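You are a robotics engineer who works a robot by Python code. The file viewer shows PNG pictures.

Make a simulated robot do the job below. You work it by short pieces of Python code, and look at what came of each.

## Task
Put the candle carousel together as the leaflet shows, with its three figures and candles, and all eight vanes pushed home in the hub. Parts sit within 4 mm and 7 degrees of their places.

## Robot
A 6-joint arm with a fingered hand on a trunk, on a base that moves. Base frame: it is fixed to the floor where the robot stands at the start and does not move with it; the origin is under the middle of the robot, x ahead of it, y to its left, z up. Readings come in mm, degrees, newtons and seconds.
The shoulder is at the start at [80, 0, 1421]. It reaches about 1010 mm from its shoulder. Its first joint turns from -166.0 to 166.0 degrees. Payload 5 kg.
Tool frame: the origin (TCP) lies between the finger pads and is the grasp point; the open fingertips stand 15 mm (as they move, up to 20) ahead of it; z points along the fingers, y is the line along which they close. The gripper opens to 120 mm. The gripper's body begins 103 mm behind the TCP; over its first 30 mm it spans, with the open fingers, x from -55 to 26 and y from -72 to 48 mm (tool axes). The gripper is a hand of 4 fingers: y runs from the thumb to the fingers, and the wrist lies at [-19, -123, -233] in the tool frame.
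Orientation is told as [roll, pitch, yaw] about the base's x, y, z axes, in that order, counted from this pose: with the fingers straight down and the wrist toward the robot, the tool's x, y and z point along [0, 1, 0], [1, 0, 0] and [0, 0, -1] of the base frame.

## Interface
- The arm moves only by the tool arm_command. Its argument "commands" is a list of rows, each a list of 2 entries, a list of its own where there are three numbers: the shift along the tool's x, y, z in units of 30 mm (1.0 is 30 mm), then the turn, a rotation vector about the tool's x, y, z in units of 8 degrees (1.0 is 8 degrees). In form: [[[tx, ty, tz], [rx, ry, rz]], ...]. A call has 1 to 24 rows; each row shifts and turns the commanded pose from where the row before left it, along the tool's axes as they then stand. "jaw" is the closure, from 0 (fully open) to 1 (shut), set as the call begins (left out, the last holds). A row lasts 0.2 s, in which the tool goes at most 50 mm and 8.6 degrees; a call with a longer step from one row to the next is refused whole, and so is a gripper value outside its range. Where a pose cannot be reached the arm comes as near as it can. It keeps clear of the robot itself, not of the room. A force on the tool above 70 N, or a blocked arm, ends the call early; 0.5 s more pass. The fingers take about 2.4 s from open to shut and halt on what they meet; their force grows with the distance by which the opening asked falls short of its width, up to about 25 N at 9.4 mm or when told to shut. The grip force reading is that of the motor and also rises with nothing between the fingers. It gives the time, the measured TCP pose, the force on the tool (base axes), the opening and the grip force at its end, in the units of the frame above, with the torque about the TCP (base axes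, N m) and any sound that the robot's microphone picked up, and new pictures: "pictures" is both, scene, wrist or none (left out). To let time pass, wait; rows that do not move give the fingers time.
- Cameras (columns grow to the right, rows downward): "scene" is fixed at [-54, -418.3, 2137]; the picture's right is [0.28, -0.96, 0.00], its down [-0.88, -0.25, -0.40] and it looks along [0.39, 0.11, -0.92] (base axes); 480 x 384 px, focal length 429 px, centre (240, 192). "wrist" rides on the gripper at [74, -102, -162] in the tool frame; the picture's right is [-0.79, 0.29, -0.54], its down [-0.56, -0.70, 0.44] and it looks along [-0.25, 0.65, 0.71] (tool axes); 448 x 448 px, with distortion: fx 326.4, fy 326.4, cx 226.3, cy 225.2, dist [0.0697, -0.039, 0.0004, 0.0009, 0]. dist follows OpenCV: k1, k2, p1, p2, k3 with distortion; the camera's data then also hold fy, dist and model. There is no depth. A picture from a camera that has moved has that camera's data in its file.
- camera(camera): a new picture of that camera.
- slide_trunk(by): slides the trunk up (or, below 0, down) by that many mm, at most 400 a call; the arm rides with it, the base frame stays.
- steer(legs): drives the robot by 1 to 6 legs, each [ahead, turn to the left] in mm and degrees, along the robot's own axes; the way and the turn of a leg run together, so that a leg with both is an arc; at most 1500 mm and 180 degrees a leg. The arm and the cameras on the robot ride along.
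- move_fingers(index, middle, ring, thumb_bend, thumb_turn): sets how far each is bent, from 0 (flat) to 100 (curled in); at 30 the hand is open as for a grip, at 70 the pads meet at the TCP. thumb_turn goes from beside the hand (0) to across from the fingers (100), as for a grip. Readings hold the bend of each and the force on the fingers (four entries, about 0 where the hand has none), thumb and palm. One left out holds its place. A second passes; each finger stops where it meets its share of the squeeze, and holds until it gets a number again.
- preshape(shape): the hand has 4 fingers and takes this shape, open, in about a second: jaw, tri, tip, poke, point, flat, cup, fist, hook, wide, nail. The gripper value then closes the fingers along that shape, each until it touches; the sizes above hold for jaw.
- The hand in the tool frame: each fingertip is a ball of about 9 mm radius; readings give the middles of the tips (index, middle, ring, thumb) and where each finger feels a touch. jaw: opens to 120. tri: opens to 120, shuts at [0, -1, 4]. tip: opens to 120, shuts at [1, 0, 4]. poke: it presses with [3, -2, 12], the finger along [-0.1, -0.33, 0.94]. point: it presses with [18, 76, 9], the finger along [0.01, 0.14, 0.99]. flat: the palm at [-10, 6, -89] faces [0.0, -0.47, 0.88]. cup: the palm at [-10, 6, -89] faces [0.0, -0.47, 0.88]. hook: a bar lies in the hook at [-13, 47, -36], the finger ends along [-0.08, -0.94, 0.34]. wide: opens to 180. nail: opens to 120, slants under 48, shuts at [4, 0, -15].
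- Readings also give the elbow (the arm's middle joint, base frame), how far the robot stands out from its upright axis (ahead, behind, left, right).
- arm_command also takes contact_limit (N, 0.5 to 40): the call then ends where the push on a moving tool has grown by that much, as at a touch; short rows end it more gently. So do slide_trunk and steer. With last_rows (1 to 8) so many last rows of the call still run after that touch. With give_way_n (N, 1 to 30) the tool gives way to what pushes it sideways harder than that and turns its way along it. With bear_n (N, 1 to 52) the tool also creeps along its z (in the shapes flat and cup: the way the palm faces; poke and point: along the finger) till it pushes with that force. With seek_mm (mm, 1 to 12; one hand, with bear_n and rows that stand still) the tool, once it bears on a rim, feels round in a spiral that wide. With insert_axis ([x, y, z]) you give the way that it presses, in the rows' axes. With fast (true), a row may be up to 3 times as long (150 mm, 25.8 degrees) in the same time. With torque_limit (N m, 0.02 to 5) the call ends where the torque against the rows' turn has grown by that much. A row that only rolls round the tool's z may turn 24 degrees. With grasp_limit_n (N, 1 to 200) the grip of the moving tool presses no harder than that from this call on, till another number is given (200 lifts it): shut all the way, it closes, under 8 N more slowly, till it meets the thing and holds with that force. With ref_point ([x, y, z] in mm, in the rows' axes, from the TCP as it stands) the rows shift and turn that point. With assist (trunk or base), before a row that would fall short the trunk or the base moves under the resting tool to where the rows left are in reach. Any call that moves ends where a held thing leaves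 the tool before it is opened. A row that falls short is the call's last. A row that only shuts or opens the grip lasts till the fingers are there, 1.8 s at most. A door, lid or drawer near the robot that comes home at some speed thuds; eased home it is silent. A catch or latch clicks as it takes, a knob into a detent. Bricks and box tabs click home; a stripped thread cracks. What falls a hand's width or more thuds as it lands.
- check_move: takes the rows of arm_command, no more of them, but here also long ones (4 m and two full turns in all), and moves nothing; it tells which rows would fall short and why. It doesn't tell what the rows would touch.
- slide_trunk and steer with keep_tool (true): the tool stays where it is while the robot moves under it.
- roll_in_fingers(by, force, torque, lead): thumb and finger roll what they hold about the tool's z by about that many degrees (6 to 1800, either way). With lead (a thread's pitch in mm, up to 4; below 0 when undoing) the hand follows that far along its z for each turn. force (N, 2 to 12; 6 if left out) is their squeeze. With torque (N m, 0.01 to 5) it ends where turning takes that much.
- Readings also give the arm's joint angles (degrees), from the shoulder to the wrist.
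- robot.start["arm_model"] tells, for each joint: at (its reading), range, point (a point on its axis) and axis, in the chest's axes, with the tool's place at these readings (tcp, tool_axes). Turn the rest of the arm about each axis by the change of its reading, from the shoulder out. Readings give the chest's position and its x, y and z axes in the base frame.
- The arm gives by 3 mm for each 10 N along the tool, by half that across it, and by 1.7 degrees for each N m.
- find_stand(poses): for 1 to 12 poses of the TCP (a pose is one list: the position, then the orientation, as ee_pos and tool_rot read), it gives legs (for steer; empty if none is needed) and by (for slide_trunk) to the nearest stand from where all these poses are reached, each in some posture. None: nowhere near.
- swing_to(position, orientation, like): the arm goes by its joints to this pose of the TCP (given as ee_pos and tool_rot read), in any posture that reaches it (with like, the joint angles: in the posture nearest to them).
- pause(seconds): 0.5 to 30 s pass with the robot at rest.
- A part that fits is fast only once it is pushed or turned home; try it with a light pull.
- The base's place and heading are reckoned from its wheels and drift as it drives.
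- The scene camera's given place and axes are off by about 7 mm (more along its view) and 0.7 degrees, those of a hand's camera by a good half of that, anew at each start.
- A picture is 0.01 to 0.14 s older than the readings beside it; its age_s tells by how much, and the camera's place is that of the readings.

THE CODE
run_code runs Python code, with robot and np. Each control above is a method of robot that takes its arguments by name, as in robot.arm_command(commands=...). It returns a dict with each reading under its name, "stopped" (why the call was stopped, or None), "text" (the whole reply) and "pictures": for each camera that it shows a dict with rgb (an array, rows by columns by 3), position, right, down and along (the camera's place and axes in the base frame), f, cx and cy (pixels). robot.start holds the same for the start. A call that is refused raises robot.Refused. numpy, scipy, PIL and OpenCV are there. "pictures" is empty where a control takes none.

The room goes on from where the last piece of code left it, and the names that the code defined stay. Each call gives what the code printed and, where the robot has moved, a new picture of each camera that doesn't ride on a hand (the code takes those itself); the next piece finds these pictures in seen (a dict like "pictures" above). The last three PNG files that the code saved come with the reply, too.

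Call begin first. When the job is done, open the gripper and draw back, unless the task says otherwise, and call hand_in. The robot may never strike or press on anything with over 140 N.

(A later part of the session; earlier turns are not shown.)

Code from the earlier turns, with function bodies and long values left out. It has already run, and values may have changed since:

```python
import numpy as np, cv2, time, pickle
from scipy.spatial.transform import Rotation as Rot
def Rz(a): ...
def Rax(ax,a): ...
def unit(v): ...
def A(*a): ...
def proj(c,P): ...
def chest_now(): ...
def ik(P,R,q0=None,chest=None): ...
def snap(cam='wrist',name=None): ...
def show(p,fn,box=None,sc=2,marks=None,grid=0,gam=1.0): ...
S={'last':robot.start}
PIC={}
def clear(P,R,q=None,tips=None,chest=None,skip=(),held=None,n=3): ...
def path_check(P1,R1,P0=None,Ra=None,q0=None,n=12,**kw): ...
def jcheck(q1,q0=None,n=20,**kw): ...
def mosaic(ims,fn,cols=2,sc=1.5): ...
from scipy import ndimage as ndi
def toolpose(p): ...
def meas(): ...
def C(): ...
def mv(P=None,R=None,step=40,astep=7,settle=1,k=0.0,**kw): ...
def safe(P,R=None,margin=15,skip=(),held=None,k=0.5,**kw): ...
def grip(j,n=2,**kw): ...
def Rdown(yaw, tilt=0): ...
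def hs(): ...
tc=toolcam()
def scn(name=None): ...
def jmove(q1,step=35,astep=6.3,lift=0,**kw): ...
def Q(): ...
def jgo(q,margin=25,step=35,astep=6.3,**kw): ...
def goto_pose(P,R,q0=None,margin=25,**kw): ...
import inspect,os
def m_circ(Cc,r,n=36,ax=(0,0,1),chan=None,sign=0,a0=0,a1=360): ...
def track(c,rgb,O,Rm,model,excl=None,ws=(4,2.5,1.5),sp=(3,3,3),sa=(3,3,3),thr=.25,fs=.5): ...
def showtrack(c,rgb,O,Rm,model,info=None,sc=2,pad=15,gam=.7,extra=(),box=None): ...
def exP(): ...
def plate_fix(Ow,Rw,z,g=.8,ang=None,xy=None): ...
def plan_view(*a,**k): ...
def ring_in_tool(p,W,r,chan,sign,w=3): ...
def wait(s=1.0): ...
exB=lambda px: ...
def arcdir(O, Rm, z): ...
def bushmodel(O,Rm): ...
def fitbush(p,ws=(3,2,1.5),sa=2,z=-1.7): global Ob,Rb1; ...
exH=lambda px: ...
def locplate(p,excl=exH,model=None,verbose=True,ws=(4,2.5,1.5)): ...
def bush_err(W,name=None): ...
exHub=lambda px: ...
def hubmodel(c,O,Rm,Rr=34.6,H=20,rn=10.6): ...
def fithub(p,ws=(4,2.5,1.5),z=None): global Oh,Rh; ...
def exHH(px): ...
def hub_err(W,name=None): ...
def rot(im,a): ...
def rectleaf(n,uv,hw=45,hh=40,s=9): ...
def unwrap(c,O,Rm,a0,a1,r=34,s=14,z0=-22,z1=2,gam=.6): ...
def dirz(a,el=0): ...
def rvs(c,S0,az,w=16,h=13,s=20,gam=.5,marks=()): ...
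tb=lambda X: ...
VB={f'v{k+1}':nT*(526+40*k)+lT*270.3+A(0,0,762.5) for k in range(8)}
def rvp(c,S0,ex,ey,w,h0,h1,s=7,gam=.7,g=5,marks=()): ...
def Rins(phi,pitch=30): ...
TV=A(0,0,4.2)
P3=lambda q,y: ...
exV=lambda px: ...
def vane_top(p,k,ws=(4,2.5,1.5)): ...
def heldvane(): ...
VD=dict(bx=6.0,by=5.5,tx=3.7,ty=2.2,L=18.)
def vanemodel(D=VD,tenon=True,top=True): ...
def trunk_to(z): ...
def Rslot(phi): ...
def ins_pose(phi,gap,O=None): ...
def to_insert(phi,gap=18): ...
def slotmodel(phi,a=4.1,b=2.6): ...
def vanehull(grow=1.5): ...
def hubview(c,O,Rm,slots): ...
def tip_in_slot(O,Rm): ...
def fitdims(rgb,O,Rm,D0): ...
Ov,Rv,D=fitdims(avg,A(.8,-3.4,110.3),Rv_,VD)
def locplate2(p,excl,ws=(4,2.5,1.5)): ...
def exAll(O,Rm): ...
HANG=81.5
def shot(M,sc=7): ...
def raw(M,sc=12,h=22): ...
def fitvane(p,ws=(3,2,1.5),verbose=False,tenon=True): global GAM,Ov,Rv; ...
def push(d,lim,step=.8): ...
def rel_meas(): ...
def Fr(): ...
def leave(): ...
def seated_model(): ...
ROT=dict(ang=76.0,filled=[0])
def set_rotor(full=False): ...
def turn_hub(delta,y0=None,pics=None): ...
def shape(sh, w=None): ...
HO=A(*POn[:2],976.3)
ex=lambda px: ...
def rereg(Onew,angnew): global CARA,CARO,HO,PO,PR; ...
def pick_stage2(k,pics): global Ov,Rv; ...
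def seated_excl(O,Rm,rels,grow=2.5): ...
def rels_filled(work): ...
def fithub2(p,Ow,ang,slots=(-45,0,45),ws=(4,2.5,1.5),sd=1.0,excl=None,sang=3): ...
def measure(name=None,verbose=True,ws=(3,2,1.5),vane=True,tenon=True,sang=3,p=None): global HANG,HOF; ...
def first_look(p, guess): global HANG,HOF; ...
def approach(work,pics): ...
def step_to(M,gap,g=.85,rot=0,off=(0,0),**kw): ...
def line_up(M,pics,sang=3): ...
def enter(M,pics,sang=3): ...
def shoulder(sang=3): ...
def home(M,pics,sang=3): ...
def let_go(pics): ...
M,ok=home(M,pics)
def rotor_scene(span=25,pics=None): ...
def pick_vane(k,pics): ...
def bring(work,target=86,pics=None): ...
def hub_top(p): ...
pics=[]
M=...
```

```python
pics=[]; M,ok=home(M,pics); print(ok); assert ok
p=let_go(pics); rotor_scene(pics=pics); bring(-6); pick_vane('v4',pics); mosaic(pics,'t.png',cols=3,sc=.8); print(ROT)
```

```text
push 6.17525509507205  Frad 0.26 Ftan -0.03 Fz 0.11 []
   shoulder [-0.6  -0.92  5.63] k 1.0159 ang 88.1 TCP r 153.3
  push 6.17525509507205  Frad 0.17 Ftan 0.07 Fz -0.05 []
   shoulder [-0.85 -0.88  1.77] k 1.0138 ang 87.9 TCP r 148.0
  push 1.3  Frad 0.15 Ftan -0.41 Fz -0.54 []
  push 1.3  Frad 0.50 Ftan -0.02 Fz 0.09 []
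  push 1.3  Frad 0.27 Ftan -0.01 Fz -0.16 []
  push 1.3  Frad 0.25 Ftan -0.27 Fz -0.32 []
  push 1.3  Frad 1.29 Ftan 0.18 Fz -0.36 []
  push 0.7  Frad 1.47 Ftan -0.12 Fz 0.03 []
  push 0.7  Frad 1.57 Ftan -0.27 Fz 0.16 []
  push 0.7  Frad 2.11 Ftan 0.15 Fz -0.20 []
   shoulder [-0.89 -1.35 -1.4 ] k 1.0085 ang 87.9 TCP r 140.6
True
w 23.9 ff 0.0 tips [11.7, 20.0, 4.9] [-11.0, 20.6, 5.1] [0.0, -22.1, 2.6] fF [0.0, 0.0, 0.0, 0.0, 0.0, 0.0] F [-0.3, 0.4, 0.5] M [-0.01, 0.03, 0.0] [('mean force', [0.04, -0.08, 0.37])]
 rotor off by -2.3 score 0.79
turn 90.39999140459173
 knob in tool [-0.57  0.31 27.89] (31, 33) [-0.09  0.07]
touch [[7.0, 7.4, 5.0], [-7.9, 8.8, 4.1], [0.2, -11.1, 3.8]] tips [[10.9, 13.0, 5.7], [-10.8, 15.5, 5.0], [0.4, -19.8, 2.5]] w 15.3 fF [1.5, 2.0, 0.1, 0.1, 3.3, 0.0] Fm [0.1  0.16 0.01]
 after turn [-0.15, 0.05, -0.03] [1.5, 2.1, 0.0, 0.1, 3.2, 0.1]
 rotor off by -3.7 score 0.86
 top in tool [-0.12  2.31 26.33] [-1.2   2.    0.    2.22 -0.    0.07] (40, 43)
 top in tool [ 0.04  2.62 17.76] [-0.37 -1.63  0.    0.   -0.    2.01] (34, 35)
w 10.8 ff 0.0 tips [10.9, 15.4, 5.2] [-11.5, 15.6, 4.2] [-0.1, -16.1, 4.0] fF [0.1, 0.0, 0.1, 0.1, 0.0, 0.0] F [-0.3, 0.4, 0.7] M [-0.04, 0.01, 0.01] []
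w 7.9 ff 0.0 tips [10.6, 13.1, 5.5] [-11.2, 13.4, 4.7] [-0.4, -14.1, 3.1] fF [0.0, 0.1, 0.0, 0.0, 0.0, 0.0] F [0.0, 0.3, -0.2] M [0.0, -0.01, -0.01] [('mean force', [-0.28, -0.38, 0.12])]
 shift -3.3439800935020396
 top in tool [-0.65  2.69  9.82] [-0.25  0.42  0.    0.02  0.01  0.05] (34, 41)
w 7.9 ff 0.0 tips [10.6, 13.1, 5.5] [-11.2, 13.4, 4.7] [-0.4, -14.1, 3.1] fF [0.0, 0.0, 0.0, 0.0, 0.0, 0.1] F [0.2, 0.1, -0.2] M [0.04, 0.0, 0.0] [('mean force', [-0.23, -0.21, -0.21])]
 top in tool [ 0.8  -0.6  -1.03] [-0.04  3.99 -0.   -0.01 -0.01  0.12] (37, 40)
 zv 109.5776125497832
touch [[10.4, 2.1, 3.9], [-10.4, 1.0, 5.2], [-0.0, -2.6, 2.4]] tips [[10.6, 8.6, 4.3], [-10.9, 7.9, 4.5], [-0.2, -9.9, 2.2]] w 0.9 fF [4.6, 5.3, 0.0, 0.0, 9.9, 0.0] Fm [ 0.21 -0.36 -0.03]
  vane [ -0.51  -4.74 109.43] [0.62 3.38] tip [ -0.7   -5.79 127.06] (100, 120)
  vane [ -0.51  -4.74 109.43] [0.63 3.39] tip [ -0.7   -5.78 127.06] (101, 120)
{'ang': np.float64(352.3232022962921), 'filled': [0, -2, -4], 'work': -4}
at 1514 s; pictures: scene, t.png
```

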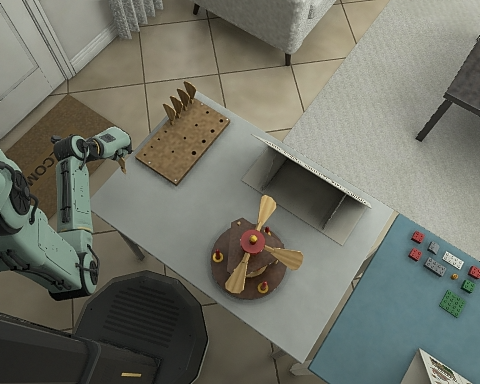

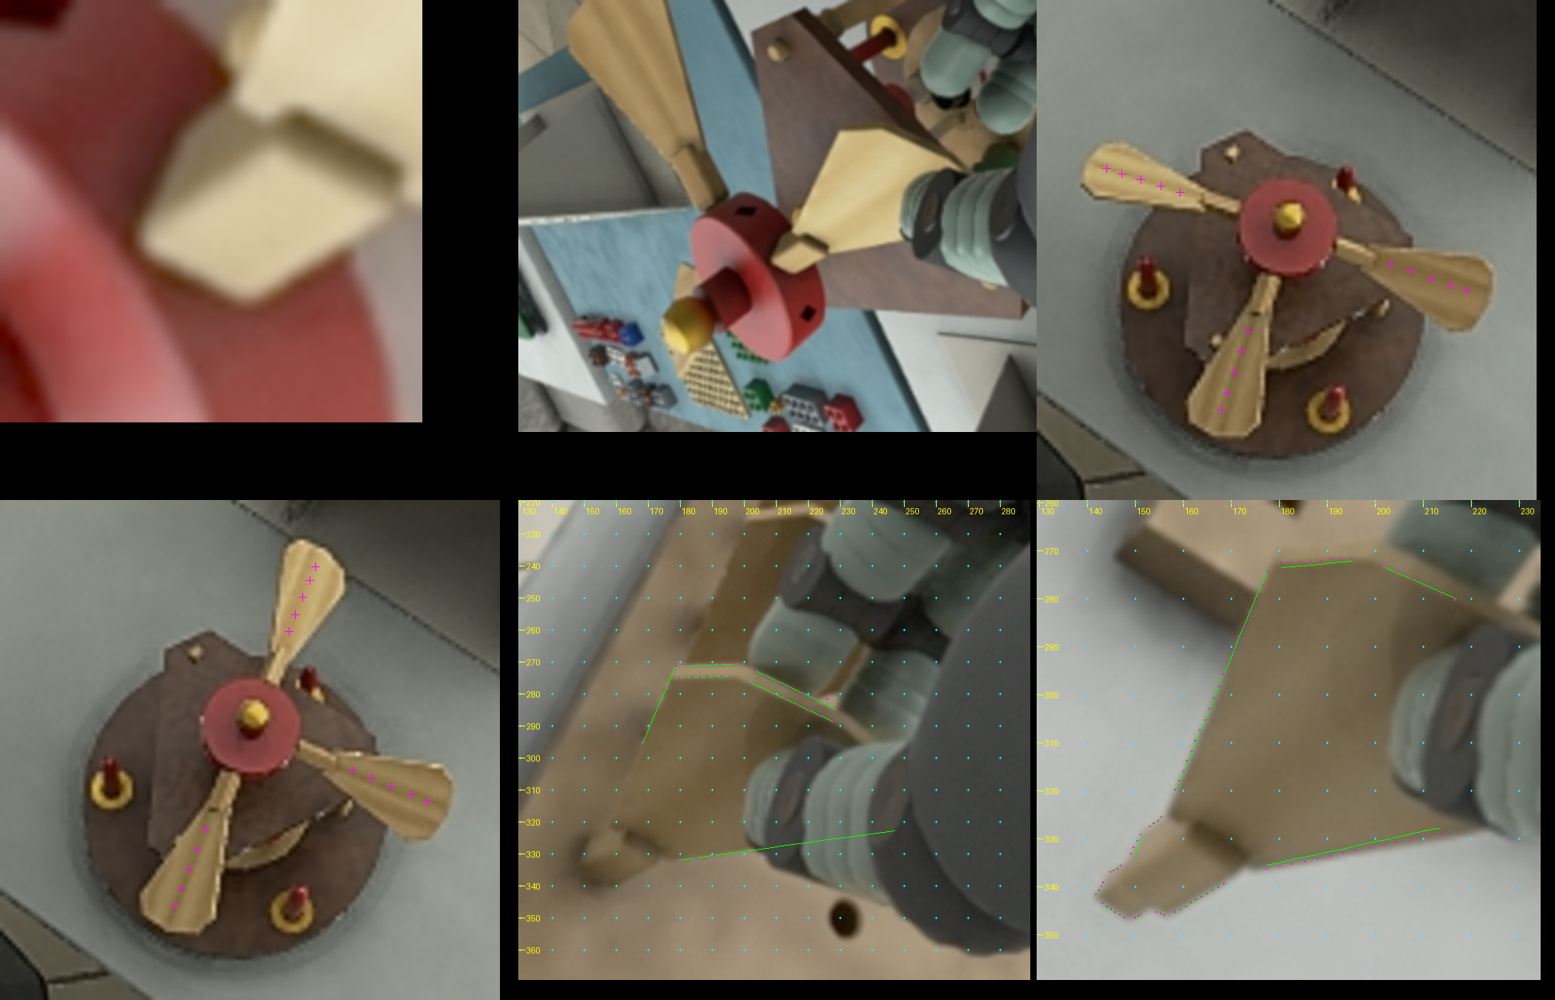

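```python
def reinit_vane(p):
    global Ov,Rv
    tp_=np.array(S['last']['fingertips']); ym=((tp_[0,1]+tp_[1,1])/2+tp_[3,1])/2+.45
    piv=Ov+Rv@A(0,0,104); piv[1]=ym; piv[0]=np.clip(piv[0],-.5,1.5); ax=unit(piv-Ov)
    Rv=Rot.align_vectors([ax],[Rv[:,2]])[0].as_matrix()@Rv
    fitvane(p,ws=(1.6,1.5),verbose=True); return fitvane(p,ws=(1.5,),verbose=True)
inf=reinit_vane(PIC['hv4']); pics=[showtrack(tc,PIC['hv4']['rgb'],Ov,Rv,vanemodel(),inf,sc=5,box=(130,260,235,360))]
M=approach(-6,pics); M=line_up(M,pics)
if np.abs(M['tip'][:2]).max()<.6: M,r=enter(M,pics)
mosaic(pics,'t.png',cols=2,sc=1)
```

```text
vane [ -0.51  -4.78 109.42] [0.61 3.16] tip [ -0.69  -5.75 127.05] (105, 120)
  vane [ -0.52  -4.74 109.42] [0.63 3.36] tip [ -0.72  -5.77 127.05] (104, 120)
phi 82.3232022962921
(17.1, 'table', 'held', 0.1) (11.7, 'hub', 'held', 1.0)
 slot at 85.3232022962921 dark 39 107
 tip [-4.67 -0.8  19.46] rot [-0.41 -2.82 -0.24] ang 84.5 k 1.0055 hub [-1.26 -1.05  0.48] tilt [-0.2 -2.1] n (156, 164) (56, 58) (90, 112) Ov [-0.62 -5.28] dP [-2.4 -2.8  0.8]
 tip [-4.71 -0.87 19.47] rot [-0.58 -2.91 -0.23] ang 84.6 k 1.0063 hub [-1.25 -1.06  0.49] tilt [-0.2 -2.2] n (159, 164) (56, 58) (92, 114) Ov [-0.59 -5.28] dP [-2.5 -2.8  0.9]
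 tip [ 1.45 -0.8  19.16] rot [-0.49 -0.74  0.35] ang 84.8 k 1.0144 hub [-0.77 -1.31  0.53] tilt [-0.2 -2.2] n (156, 167) (51, 57) (102, 112) Ov [-0.47 -5.29] dP [-1.4 -1.4  0.3]
 tip [ 1.46 -0.85 19.14] rot [-0.49 -0.69  0.33] ang 84.7 k 1.0150 hub [-0.77 -1.32  0.53] tilt [-0.2 -2.2] n (154, 166) (52, 56) (100, 113) Ov [-0.49 -5.28] dP [-1.4 -1.4  0.3]
[  -2.2   -2.8    0.    88.5  -49.2 -112.1 -104.1]
 tip [ 0.09 -0.35 11.39] rot [-0.34 -0.32  0.5 ] ang 84.8 k 1.0117 hub [-0.96 -1.18  0.48] tilt [-0.4 -2.1] n (154, 158) (53, 56) (101, 114) Ov [-0.49 -5.32] dP [-1.2 -1.9  0.4]
 tip [-0.31  0.    6.66] rot [-0.37 -0.51  0.56] ang 85.1 k 1.0136 hub [-0.69 -1.28  0.5 ] tilt [-0.4 -2.2] n (143, 157) (51, 55) (104, 113) Ov [-0.52 -5.27] dP [-1.  -1.3  0.5]
 tip [0.33 0.19 3.67] rot [-0.35 -0.47  0.55] ang 84.9 k 1.0154 hub [-0.73 -1.41  0.54] tilt [-0.4 -2.3] n (131, 147) (53, 55) (99, 114) Ov [-0.54 -5.15] dP [-1.4 -0.9  0.2]
 enter ok Fr -0.07
 tip [-0.34 -0.96 -6.35] rot [-0.42 -0.31  0.51] ang 84.4 k 1.0141 hub [-0.87 -1.3   0.49] tilt [-0.4 -2.4] n (137, 144) (53, 55) (59, 63) Ov [-0.25 -4.48] dP [-0.7 -1.3  0.4]
at 1534 s; pictures: scene, t.png
```

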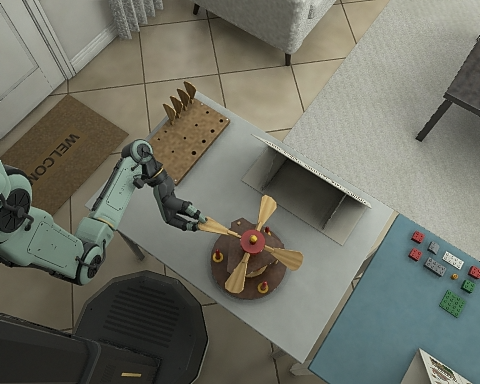

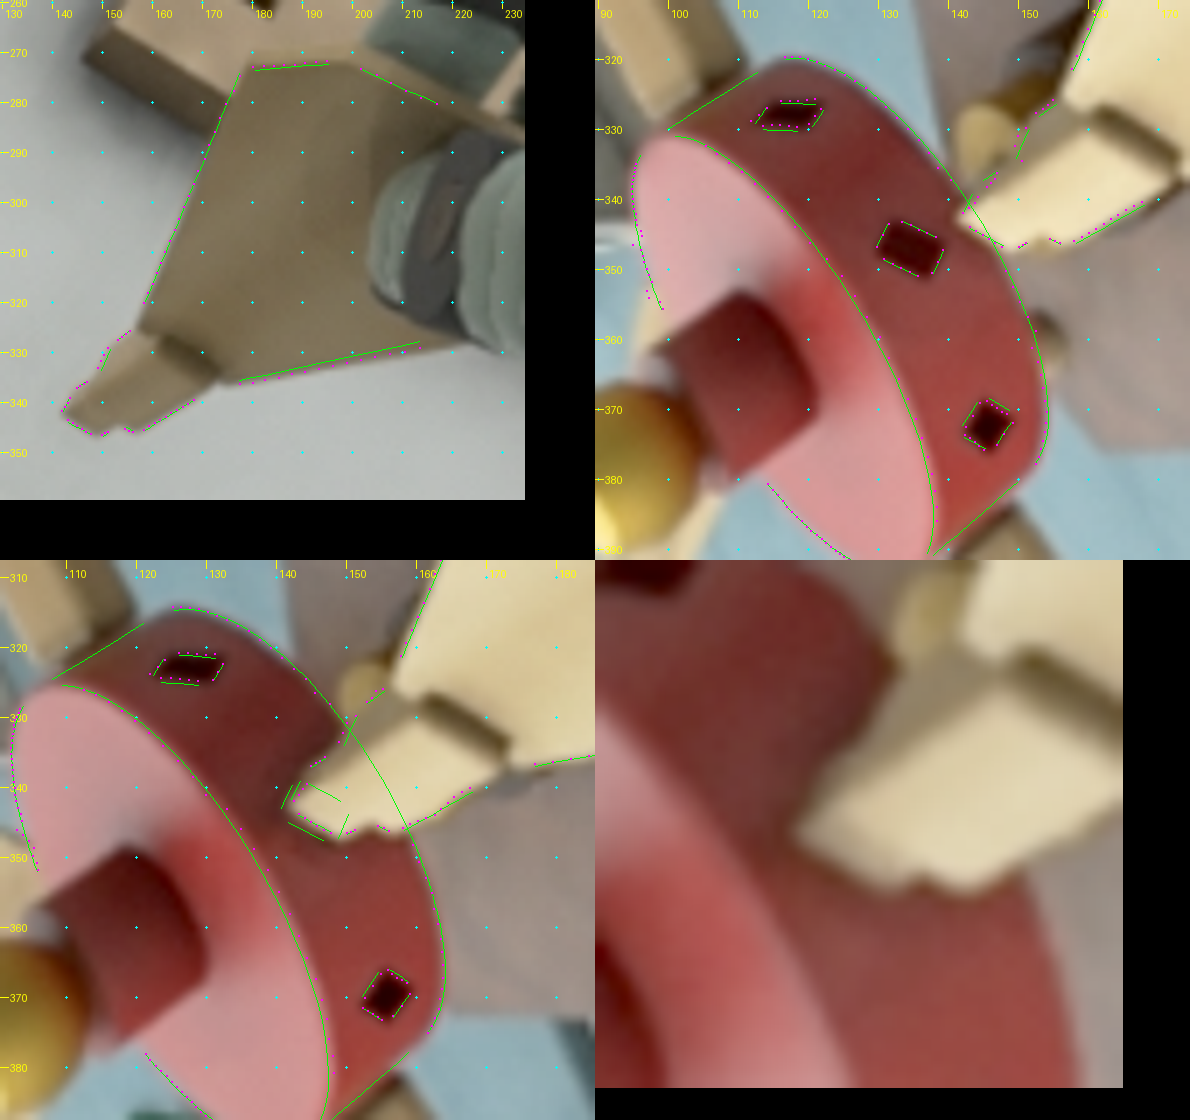

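```python
pics=[]; M,ok=home(M,pics); print(ok); assert ok
p=let_go(pics); rotor_scene(pics=pics); bring(-7,target=85); pick_vane('v5',pics); mosaic(pics,'t.png',cols=3,sc=.8); print(ROT)
```

```text
push 5.6567552639190914  Frad 0.57 Ftan -0.00 Fz -0.03 []
   shoulder [-0.24 -0.61  9.52] k 1.0088 ang 84.4 TCP r 150.3
  push 5.6567552639190914  Frad 0.38 Ftan 0.01 Fz 0.18 []
   shoulder [-0.53 -1.06  4.09] k 1.0119 ang 84.8 TCP r 145.3
  push 1.3  Frad 0.88 Ftan -0.11 Fz -0.17 []
  push 0.7  Frad 0.54 Ftan 0.09 Fz 0.10 []
  push 1.3  Frad 0.44 Ftan -0.11 Fz 0.39 []
  push 1.3  Frad 0.29 Ftan -0.06 Fz -0.21 []
  push 1.3  Frad 0.28 Ftan 0.07 Fz -0.11 []
  push 1.3  Frad 1.25 Ftan -0.15 Fz -0.17 []
  push 0.7  Frad 1.87 Ftan -0.26 Fz -0.38 []
   shoulder [-0.54 -1.09 -2.31] k 1.0105 ang 84.9 TCP r 138.1
True
w 23.9 ff 0.1 tips [10.7, 20.0, 4.9] [-11.4, 21.1, 4.9] [0.3, -21.3, 2.2] fF [0.1, 0.1, 0.0, 0.1, 0.0, 0.0] F [-0.8, 0.2, -0.5] M [-0.01, 0.01, -0.02] [('mean force', [-0.41, -0.08, -0.22])]
 rotor off by -2.4 score 0.88
turn 47.47760569151984
 knob in tool [ 0.41 -0.45 26.46] (33, 34) [-0.16  0.06]
touch [[6.1, 5.8, 5.3], [-8.0, 6.4, 4.8], [-1.2, -13.6, 4.9]] tips [[9.9, 11.0, 4.7], [-11.4, 14.5, 5.1], [-0.1, -21.5, 4.0]] w 13.8 fF [1.8, 3.0, 0.0, 0.0, 3.7, 0.0] Fm [-0.01 -0.29  0.75]
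 after turn [0.42, 0.38, 0.54] [1.4, 2.9, 0.1, 0.0, 3.5, 0.1]
 rotor off by -3.6 score 0.84
 top in tool [-1.    1.81 27.28] [-1.49  0.12  0.    0.03  0.01 -0.23] (33, 42)
 top in tool [-0.07  1.28 18.63] [-0.15  0.06  0.    0.03  0.01 -0.04] (34, 42)
w 10.7 ff 0.0 tips [10.8, 14.3, 5.1] [-10.8, 14.6, 5.4] [0.3, -16.3, 3.5] fF [0.0, 0.0, 0.1, 0.0, 0.1, 0.0] F [-0.6, 0.3, -0.4] M [0.03, 0.01, 0.02] []
w 9.3 ff 0.0 tips [10.7, 13.8, 4.8] [-11.1, 13.1, 3.6] [0.5, -13.9, 3.0] fF [0.0, 0.0, 0.0, 0.0, 0.0, 0.0] F [0.3, -0.1, -0.5] M [-0.03, 0.04, 0.02] [('mean force', [-0.33, -0.28, 0.17])]
 shift -0.9266780297217778
 top in tool [0.51 1.4  8.63] [-0.36 -0.1   0.    0.02  0.01 -0.02] (34, 41)
w 9.3 ff 0.0 tips [10.7, 13.8, 4.8] [-11.1, 13.1, 3.6] [0.5, -13.9, 3.0] fF [0.0, 0.1, 0.0, 0.0, 0.0, 0.0] F [-0.2, 0.2, -0.6] M [0.0, 0.01, 0.0] [('mean force', [-0.23, -0.06, 0.38])]
 top in tool [-0.5   1.74  0.09] [-1.4   0.08  0.    0.02  0.    0.05] (37, 40)
 zv 110.19646167044434
touch [[11.5, 1.0, 4.0], [-12.1, 1.9, 4.1], [-0.0, -2.2, 3.0]] tips [[10.6, 7.0, 4.6], [-12.0, 9.1, 3.9], [0.1, -8.3, 2.9]] w 0.5 fF [5.7, 5.2, 0.0, 0.0, 10.7, 0.0] Fm [ 0.1   0.06 -0.01]
  vane [ -1.17  -4.13 110.12] [0.18 2.5 ] tip [ -1.22  -4.9  127.77] (113, 120)
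  vane [ -1.16  -4.12 110.12] [0.16 2.52] tip [ -1.21  -4.9  127.77] (115, 120)
{'ang': np.float64(396.4399586570289), 'filled': [0, -2, -4, -6], 'work': -6}
at 1617 s; pictures: scene, t.png
```

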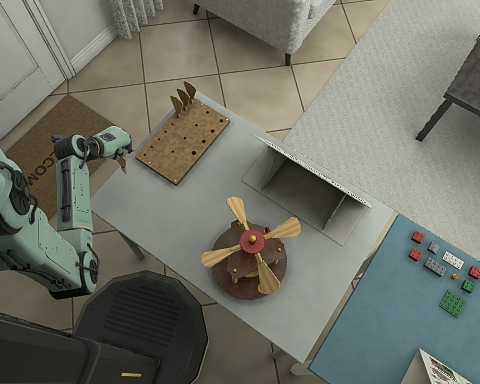

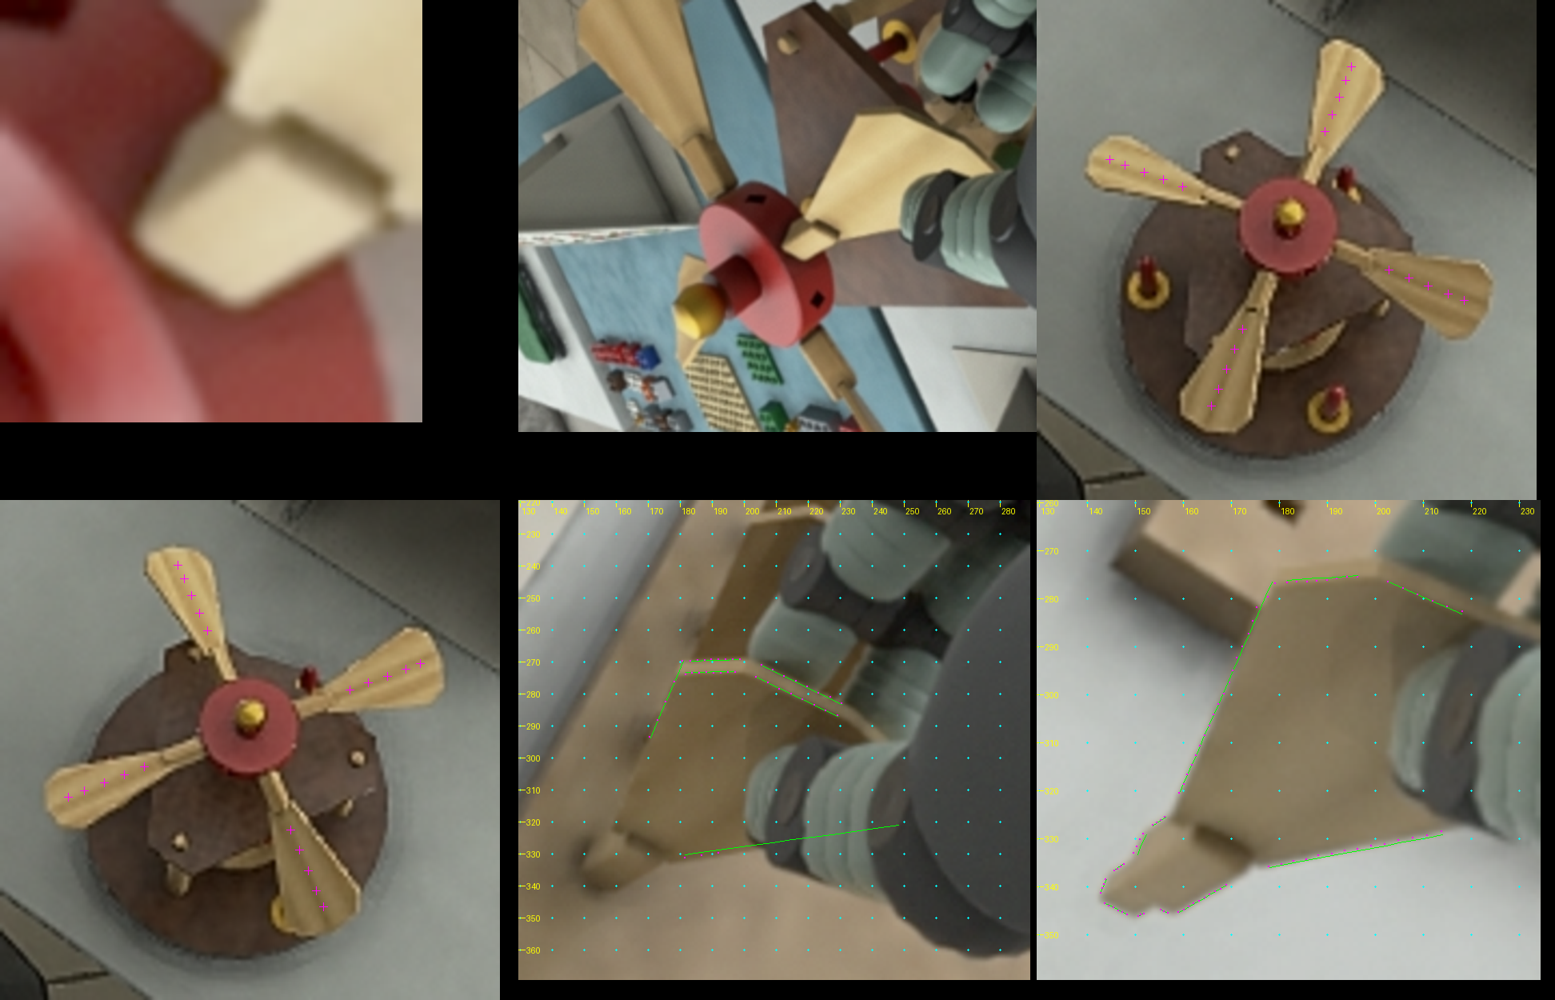

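```python
_rs=rotor_scene
def rotor_scene(span=25,pics=None):
    ROT['ang']-=2.4; d=_rs(span,pics); ROT['ang']+=2.4; return d
ROT['ang']+=2.4
pics=[]; M=approach(-7,pics); pics.append(show(M['p'],None,sc=1.3)); mosaic(pics,'t.png',sc=1)
print(clear(*ins_pose(HANG,-20),Q(),skip=('hub','knob','shaft'),held=heldvane(),n=5))
```

```text
phi 83.83995865702889
(13.3, 'ro0a', 'held', 1.0) (4.4, 'ro0a', 'held', 0.5)
 slot at 84.83995865702889 dark 39 113
 tip [ 1.73  0.28 20.65] rot [ 0.26 -0.38 -0.44] ang 83.8 k 1.0108 hub [-0.74 -0.13  0.09] tilt [0.4 0.5] n (120, 127) (25, 26) (99, 117) Ov [-0.02 -3.5 ] dP [-0.1 -0.6 -0.2]
 tip [ 1.59  0.36 20.72] rot [ 0.13 -0.55 -0.38] ang 84.0 k 1.0111 hub [-0.67 -0.18  0.1 ] tilt [0.3 0.5] n (116, 126) (25, 26) (96, 117) Ov [-0.05 -3.48] dP [-0.2 -0.6 -0.1]
[(4.3, 'ro-6b', 'held'), (4.5, 'ro0b', 'held'), (26.3, 'bush', 'held'), (33.1, 'boss', 'held'), (35.7, 'ro-4b', 'held')]
at 1628 s; pictures: scene, t.png
```

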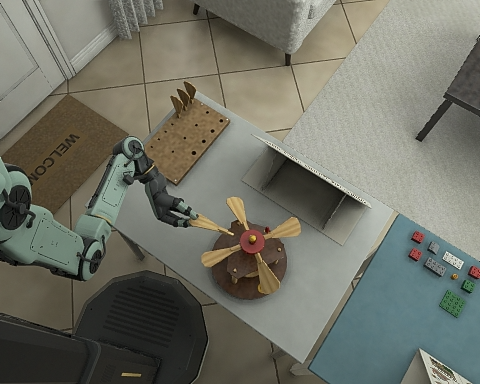

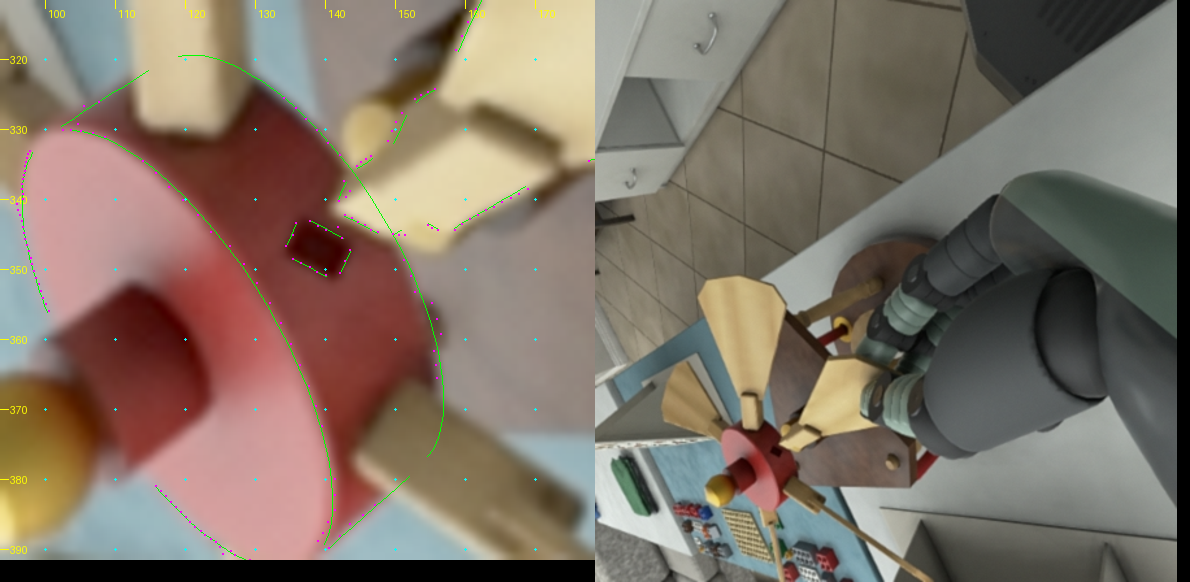

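```python
src=inspect.getsource(measure).replace("k=a@b/(a@a)","k=a@b/(a@a); k=(k+1.015)/2 if KMIX else k"); KMIX=True; exec(src); open('lib17.py','w').write(src)
pics=[]; M=line_up(M,pics,sang=.12)
if np.abs(M['tip'][:2]).max()<.6: M,r=enter(M,pics,sang=.12)
mosaic(pics,'t.png',cols=2,sc=1)
```

```text
tip [-0.43 -0.07 19.75] rot [ 0.11  0.52 -0.18] ang 83.9 k 1.0123 hub [-0.88 -1.11 -0.21] tilt [0.3 0.4] n (120, 125) (26, 27) (89, 117) Ov [-0.38 -3.47] dP [-1.7 -2.   0.5]
 tip [-0.37 -0.02 19.81] rot [ 0.08  0.51 -0.26] ang 83.9 k 1.0119 hub [-0.87 -1.18 -0.29] tilt [0.3 0.5] n (117, 126) (24, 25) (87, 118) Ov [-0.36 -3.47] dP [-1.7 -2.   0.5]
[  -2.8   -2.5    0.    86.7  -49.7 -111.2 -102.7]
 tip [-0.34  1.38 10.55] rot [-0.41 -0.06  0.26] ang 83.9 k 1.0145 hub [-0.92 -0.8   0.23] tilt [0.3 0.3] n (110, 119) (20, 21) (95, 110) Ov [ 0.06 -3.6 ] dP [ 0.3 -1.7  1.3]
 tip [-0.41 -0.82  5.67] rot [-0.34  0.12  0.33] ang 83.9 k 1.0134 hub [-0.79 -0.77 -0.07] tilt [0.2 0.3] n (112, 119) (22, 23) (96, 106) Ov [ 0.05 -3.58] dP [-0.8 -1.   1.2]
 tip [-0.08 -0.16  4.11] rot [-0.54 -0.    0.34] ang 83.9 k 1.0131 hub [-0.9  -0.88 -0.1 ] tilt [0.1 0.5] n (104, 113) (21, 21) (100, 106) Ov [ 0.08 -3.59] dP [-0.2 -1.4  1.1]
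 enter ok Fr 0.77
 tip [-4.51  3.23 -8.26] rot [-1.7   3.71  0.16] ang 83.9 k 1.0133 hub [ 0.56  2.57 -1.39] tilt [0.5 2.8] n (76, 108) (16, 16) (53, 55) Ov [-4.26 -6.1 ] dP [-0.6  0.4 -2.6]
at 1636 s; pictures: scene, t.png
```

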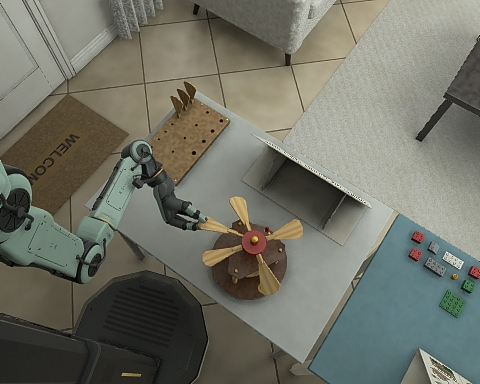

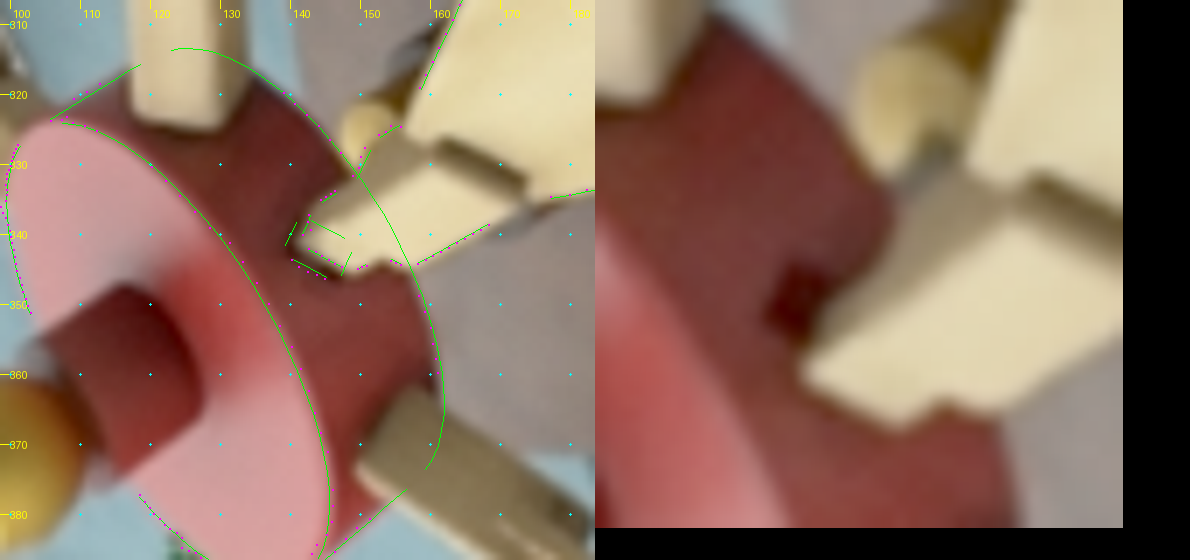

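```python
r=mv(C()[0]+dirz(HANG)*26,step=2,settle=2); wait(1); hs()
p=snap(); fitvane(p,ws=(6,4,2.5,1.5),verbose=True); fitvane(p,verbose=True); first_look(p,84); M=measure(p=p); M=measure()
mosaic([shot(M),showtrack(tc,M['p']['rgb'],Ov,Rv,vanemodel(),M['infv'],sc=5.5,box=(130,260,235,360))],'t.png',sc=1)
```

```text
w 0.0 ff 12.2 tips [11.7, 7.2, 4.3] [-12.0, 9.1, 4.9] [0.4, -8.9, 3.3] fF [5.7, 4.7, 0.1, 0.0, 10.2, 0.0] F [-0.3, 0.1, -0.4] M [0.04, -0.03, 0.01] [('mean force', [-0.06, -0.19, -0.35]), ('touch', [[11.7, 1.2, 5.3], [-12.9, 2.0, 3.8], None, [0.1, -2.8, 3.8]])]
  vane [ -2.6   -4.81 110.06] [1.04 2.97] tip [ -2.92  -5.73 127.69] (97, 111)
  vane [ -2.62  -4.8  110.06] [1.05 2.96] tip [ -2.94  -5.71 127.7 ] (96, 109)
 slot at 82.5 dark 39 110
 tip [-2.69  2.18 22.53] rot [0.62 2.53 0.47] ang 82.8 k 1.0106 hub [-1.69 -2.09 -0.21] tilt [-0.   0.3] n (118, 127) (24, 25) (96, 109) Ov [-2.62 -4.8 ] dP [-1.1 -1.8  0.5]
 tip [-2.72  2.12 22.42] rot [0.67 2.46 0.5 ] ang 82.8 k 1.0112 hub [-1.73 -1.98 -0.1 ] tilt [-0.1  0.2] n (118, 126) (24, 25) (99, 109) Ov [-2.59 -4.82] dP [-1.1 -1.7  0.5]
at 1640 s; pictures: scene, t.png
```

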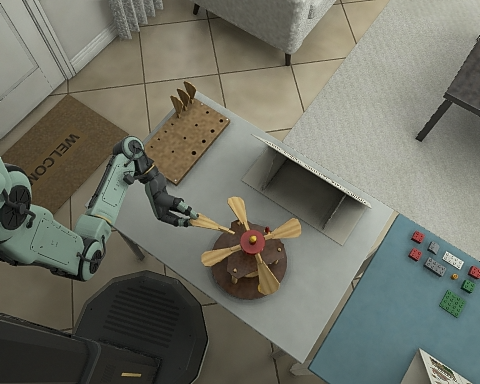

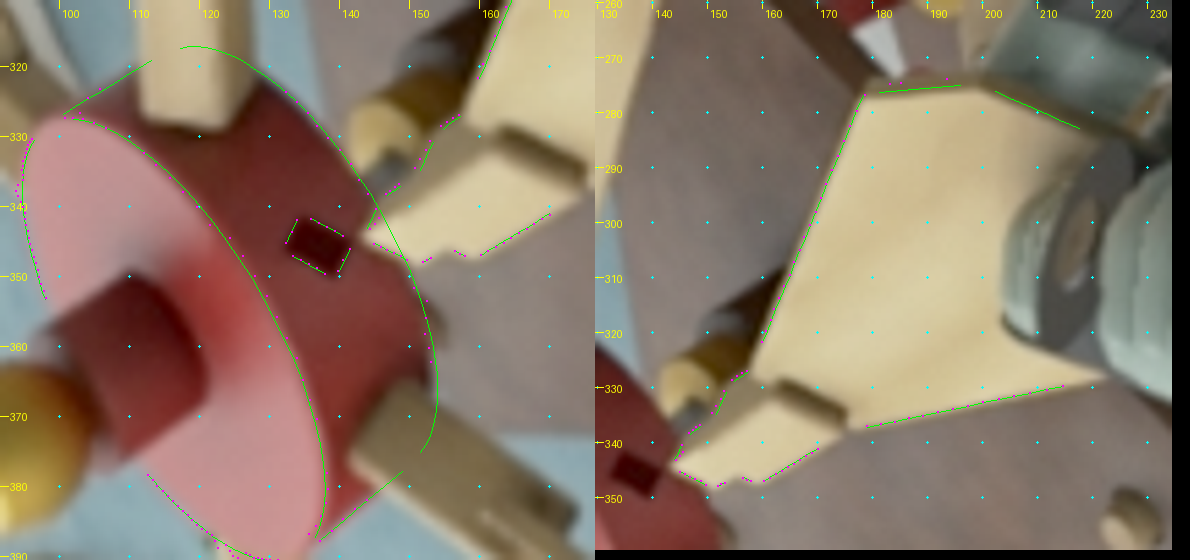

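```python
def line_up(M,pics,sang=3):
    r=step_to(M,min(M['tip'][2],19.5),g=1,rot=.9,contact_limit=2); assert not r.get('bad'); wait(.5)
    M=measure(ws=(4,2.5,1.5)); M=measure(); print(Q())
    for gap,rot in ((11,.6),(6.5,0),(3.8,0)):
        r=step_to(M,gap,rot=rot,contact_limit=1.5); assert not r.get('bad'); M=measure(sang=sang)
    for i in range(10):
        if np.abs(M['tip'][:2]).max()<.45 and M['tip'][2]<3.6: break
        r=step_to(M,2.7,g=.7,contact_limit=1.5); assert not r.get('bad'); M=measure(sang=sang)
    pics.append(shot(M)); return M
def enter(M,pics,sang=3):
    r=step_to(M,-5,g=.5,step=1,contact_limit=1.5); wait(.5); print(' enter: stopped' if r['stopped'] else ' enter','Fr %.2f'%Fr())
    M=measure(tenon=False,sang=sang); pics.append(raw(M)); return M,r
pics=[]; M=line_up(M,pics,sang=.12)
if np.abs(M['tip'][:2]).max()<.6: M,r=enter(M,pics,sang=.12)
mosaic(pics,'t.png',cols=2,sc=1)
```

```text
tip [ 0.62 -0.18 18.16] rot [ 0.12 -0.21 -0.15] ang 83.2 k 1.0084 hub [-1.15 -2.53 -0.63] tilt [0.1 0.2] n (114, 125) (25, 26) (94, 112) Ov [-2.76 -4.76] dP [-2.2 -1.9  0.6]
 tip [ 0.56 -0.08 18.34] rot [ 0.01 -0.19 -0.12] ang 83.3 k 1.0080 hub [-1.12 -2.66 -0.68] tilt [0.  0.2] n (116, 126) (25, 26) (92, 112) Ov [-2.83 -4.72] dP [-2.2 -1.9  0.6]
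[  -2.    -1.     0.    84.4  -49.8 -111.9 -100.9]
 tip [ 0.14 -0.11 12.11] rot [ 0.08 -0.16 -0.23] ang 83.3 k 1.0083 hub [-1.53 -2.7  -0.56] tilt [0.  0.2] n (115, 122) (22, 23) (93, 110) Ov [-2.8  -4.76] dP [-2.1 -1.9  0.1]
 tip [-0.12 -0.33  6.19] rot [-0.04 -0.41 -0.14] ang 83.3 k 1.0100 hub [-1.69 -2.14 -0.31] tilt [-0.1  0.2] n (106, 119) (20, 22) (96, 107) Ov [-2.71 -4.76] dP [-1.9 -1.3 -0.1]
 tip [0.63 0.51 4.31] rot [-0.02 -0.25  0.01] ang 83.3 k 1.0108 hub [-1.37 -1.89 -0.24] tilt [-0.2  0.2] n (97, 106) (24, 24) (93, 108) Ov [-2.7  -4.77] dP [-0.2 -0.8  1.6]
 tip [-0.09  0.74  2.76] rot [-0.12 -0.4  -0.25] ang 83.3 k 1.0123 hub [-1.3  -1.51 -0.01] tilt [0.1 0.2] n (99, 110) (20, 20) (92, 106) Ov [-2.69 -4.79] dP [ 0.3 -0.8  0.4]
 tip [-0.79 -0.31  2.67] rot [-0.05 -0.3  -0.19] ang 83.3 k 1.0108 hub [-1.44 -1.92 -0.22] tilt [0.  0.1] n (93, 113) (23, 24) (93, 108) Ov [-2.72 -4.76] dP [-1.8 -2.   0.8]
 tip [0.58 0.2  2.41] rot [-0.1  -0.37 -0.14] ang 83.3 k 1.0115 hub [-1.4  -1.72 -0.13] tilt [0.  0.2] n (99, 109) (21, 21) (92, 107) Ov [-2.7 -4.8] dP [ 0.6 -1.3  0.5]
 tip [-0.32 -0.32  2.76] rot [-0.02 -0.25 -0.17] ang 83.3 k 1.0119 hub [-1.28 -1.59 -0.07] tilt [0.  0.2] n (99, 113) (22, 23) (97, 108) Ov [-2.7  -4.76] dP [-0.5 -1.3  0.6]
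 enter Fr 0.07
 tip [-0.37 -0.4  -5.44] rot [-0.01 -0.52 -0.37] ang 83.3 k 1.0143 hub [-1.45 -1.09  0.34] tilt [ 0.2 -0. ] n (100, 110) (19, 19) (53, 56) Ov [-2.68 -4.64] dP [ 0.4 -0.8  0.1]
at 1651 s; pictures: scene, t.png
```

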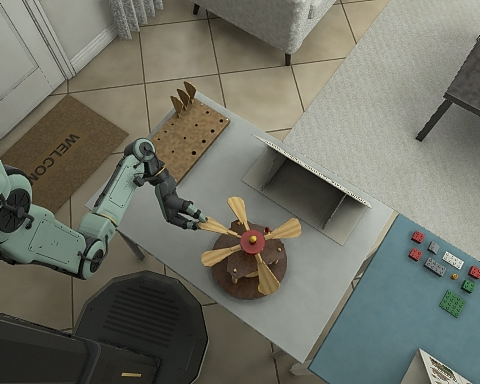

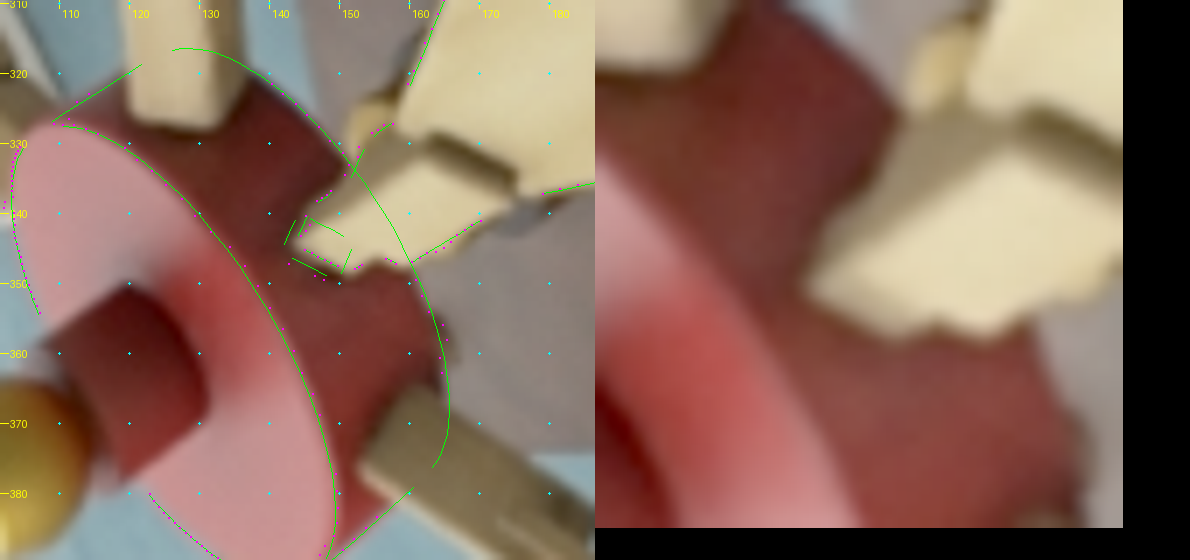

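```python
def leave():
    P,R=C(); phi=HANG
    for da in (10,14,18):
        P1=P+dirz(phi)*70; R1=Rz(da)@R; w,e,q=path_check(P1,R1)
        if e<.3 and q[5]>-113.5 and q[1]>-13: break
    print(' leave',w,e,q); assert w[0]>3 and e<.3
    r=mv(P1,R1,step=12,astep=2,k=.5); assert not r.get('bad')
def to_insert(phi,gap=18):
    P,R=ins_pose(phi,gap); q,e=ik(P,R,A(0,0,0,84,-53,-110,-104)); assert e<.3; H=heldvane(); tipt=Ov+Rv@A(0,0,-VD['L']); best=None
    for da in (16,20,24):
        for out in (110,90,70):
            R1=Rz(da)@R; P1=P+R@tipt+dirz(phi-4)*out-R1@tipt; q1,e1=ik(P1,R1,q)
            if e1<.3 and q1[5]>-114 and q1[1]>-13:
                w2=jcheck(q,q1,held=H,n=16,skip=('hub',)); c1=clear(P1,R1,q1,held=H,n=1)[0][0]
                if best is None or min(w2[0],25)+c1*.2>best[0]: best=(min(w2[0],25)+c1*.2,q1,w2,c1,da,out)
    print(' via',best); assert best[2][0]>8
    jgo(best[1],margin=25,held=H,step=25,astep=5)
    jmove(q,step=12,astep=2); r=mv(P,R,k=.5); wait(.6)
pics=[]; M,ok=home(M,pics,sang=.12); print(ok); assert ok
p=let_go(pics); rotor_scene(pics=pics); bring(-9,target=86); pick_vane('v6',pics); mosaic(pics,'t.png',cols=3,sc=.8); print(ROT)
```

```text
push 6.109811596995841  Frad 0.03 Ftan 0.14 Fz -0.41 []
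   shoulder [ 0.07 -0.37  7.36] k 1.0129 ang 83.3 TCP r 151.0
  push 6.109811596995841  Frad -0.39 Ftan 0.20 Fz -0.05 []
   shoulder [-0.01 -0.76  0.47] k 1.0118 ang 83.3 TCP r 144.5
  push 1.3  Frad 0.22 Ftan 0.04 Fz 0.34 []
  push 1.3  Frad 0.48 Ftan -0.08 Fz 0.11 []
  push 1.3  Frad 0.24 Ftan -0.18 Fz -0.46 []
  push 1.3  Frad 0.80 Ftan -0.60 Fz -0.49 []
  push 0.7  Frad 0.63 Ftan -0.23 Fz -0.37 []
  push 1.3  Frad 1.62 Ftan -0.33 Fz 0.02 []
   shoulder [-0.28 -1.16 -1.57] k 1.0126 ang 83.3 TCP r 138.4
True
w 22.0 ff 0.0 tips [11.5, 21.6, 5.0] [-11.8, 21.7, 4.6] [-0.6, -22.1, 2.7] fF [0.1, 0.1, 0.1, 0.0, 0.1, 0.0] F [0.3, -0.3, 0.0] M [0.0, 0.03, -0.01] [('mean force', [0.32, -0.11, -0.53])]
 leave (12.7, 'ro-7a', 'f1', 0.08) 0.0 [ -13.67   -4.16    0.     87.59  -49.01 -113.48  -99.7 ]
 rotor off by 1.0 score 0.85
turn 91.71412182440321
 knob in tool [ 0.84  0.49 28.22] (33, 35) [-0.01 -0.37]
touch [[6.0, 8.0, 4.4], [-6.7, 9.0, 4.8], [-0.8, -11.9, 5.2]] tips [[12.3, 13.0, 4.4], [-10.6, 14.0, 4.5], [0.2, -20.4, 3.2]] w 13.2 fF [1.9, 3.5, 0.0, 0.1, 4.8, 0.0] Fm [ 0.05 -0.07 -0.18]
 after turn [-0.56, 0.33, 0.54] [2.1, 3.8, 0.0, 0.0, 4.8, 0.1]
 rotor off by 0.4 score 0.80
 top in tool [-0.62  3.24 25.97] [-0.55  3.06  0.    2.4  -0.    0.2 ] (41, 43)
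 top in tool [ 1.14  0.8  16.52] [-0.47  2.31  0.    2.15 -0.    0.21] (41, 42)
w 12.1 ff 0.1 tips [12.3, 14.8, 5.3] [-10.6, 15.3, 5.0] [-0.2, -15.7, 3.2] fF [0.0, 0.1, 0.0, 0.0, 0.0, 0.0] F [0.0, -0.1, -0.4] M [-0.01, 0.0, -0.01] []
w 7.9 ff 0.1 tips [11.1, 13.2, 5.2] [-10.5, 13.6, 4.2] [0.8, -13.4, 4.3] fF [0.0, 0.1, 0.0, 0.0, 0.1, 0.1] F [-0.2, 1.0, 0.6] M [0.0, 0.03, -0.02] [('mean force', [-0.27, -0.28, -0.42])]
 shift -2.3839522015303922
 top in tool [ 0.41  2.8  11.27] [-0.19  0.47  0.    0.02  0.01  0.09] (33, 41)
w 7.9 ff 0.0 tips [11.1, 13.2, 5.2] [-10.5, 13.6, 4.2] [0.8, -13.4, 4.3] fF [0.0, 0.1, 0.0, 0.0, 0.0, 0.1] F [0.1, -0.5, -0.6] M [0.0, 0.03, 0.03] [('mean force', [0.29, 0.29, -0.38])]
 top in tool [-0.21  3.33  0.44] [-1.62 -0.86  0.    0.02  0.01  0.06] (36, 40)
 zv 110.50998504363113
touch [[11.2, 1.3, 4.1], [-11.0, 3.0, 3.7], [0.1, -0.6, 3.0]] tips [[11.0, 9.4, 5.1], [-11.5, 9.0, 4.1], [-0.3, -8.2, 3.3]] w 1.4 fF [5.3, 5.0, 0.0, 0.0, 10.1, 0.0] Fm [ 0.4  -0.04  0.3 ]
  vane [ -2.86  -3.53 110.43] [1.37 2.22] tip [ -3.28  -4.22 128.07] (120, 120)
  vane [ -2.86  -3.54 110.43] [1.36 2.24] tip [ -3.28  -4.23 128.07] (120, 120)
{'ang': np.float64(491.3908145266401), 'filled': [0, -2, -4, -6, -7], 'work': -7}
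at 1738 s; pictures: scene, t.png
```

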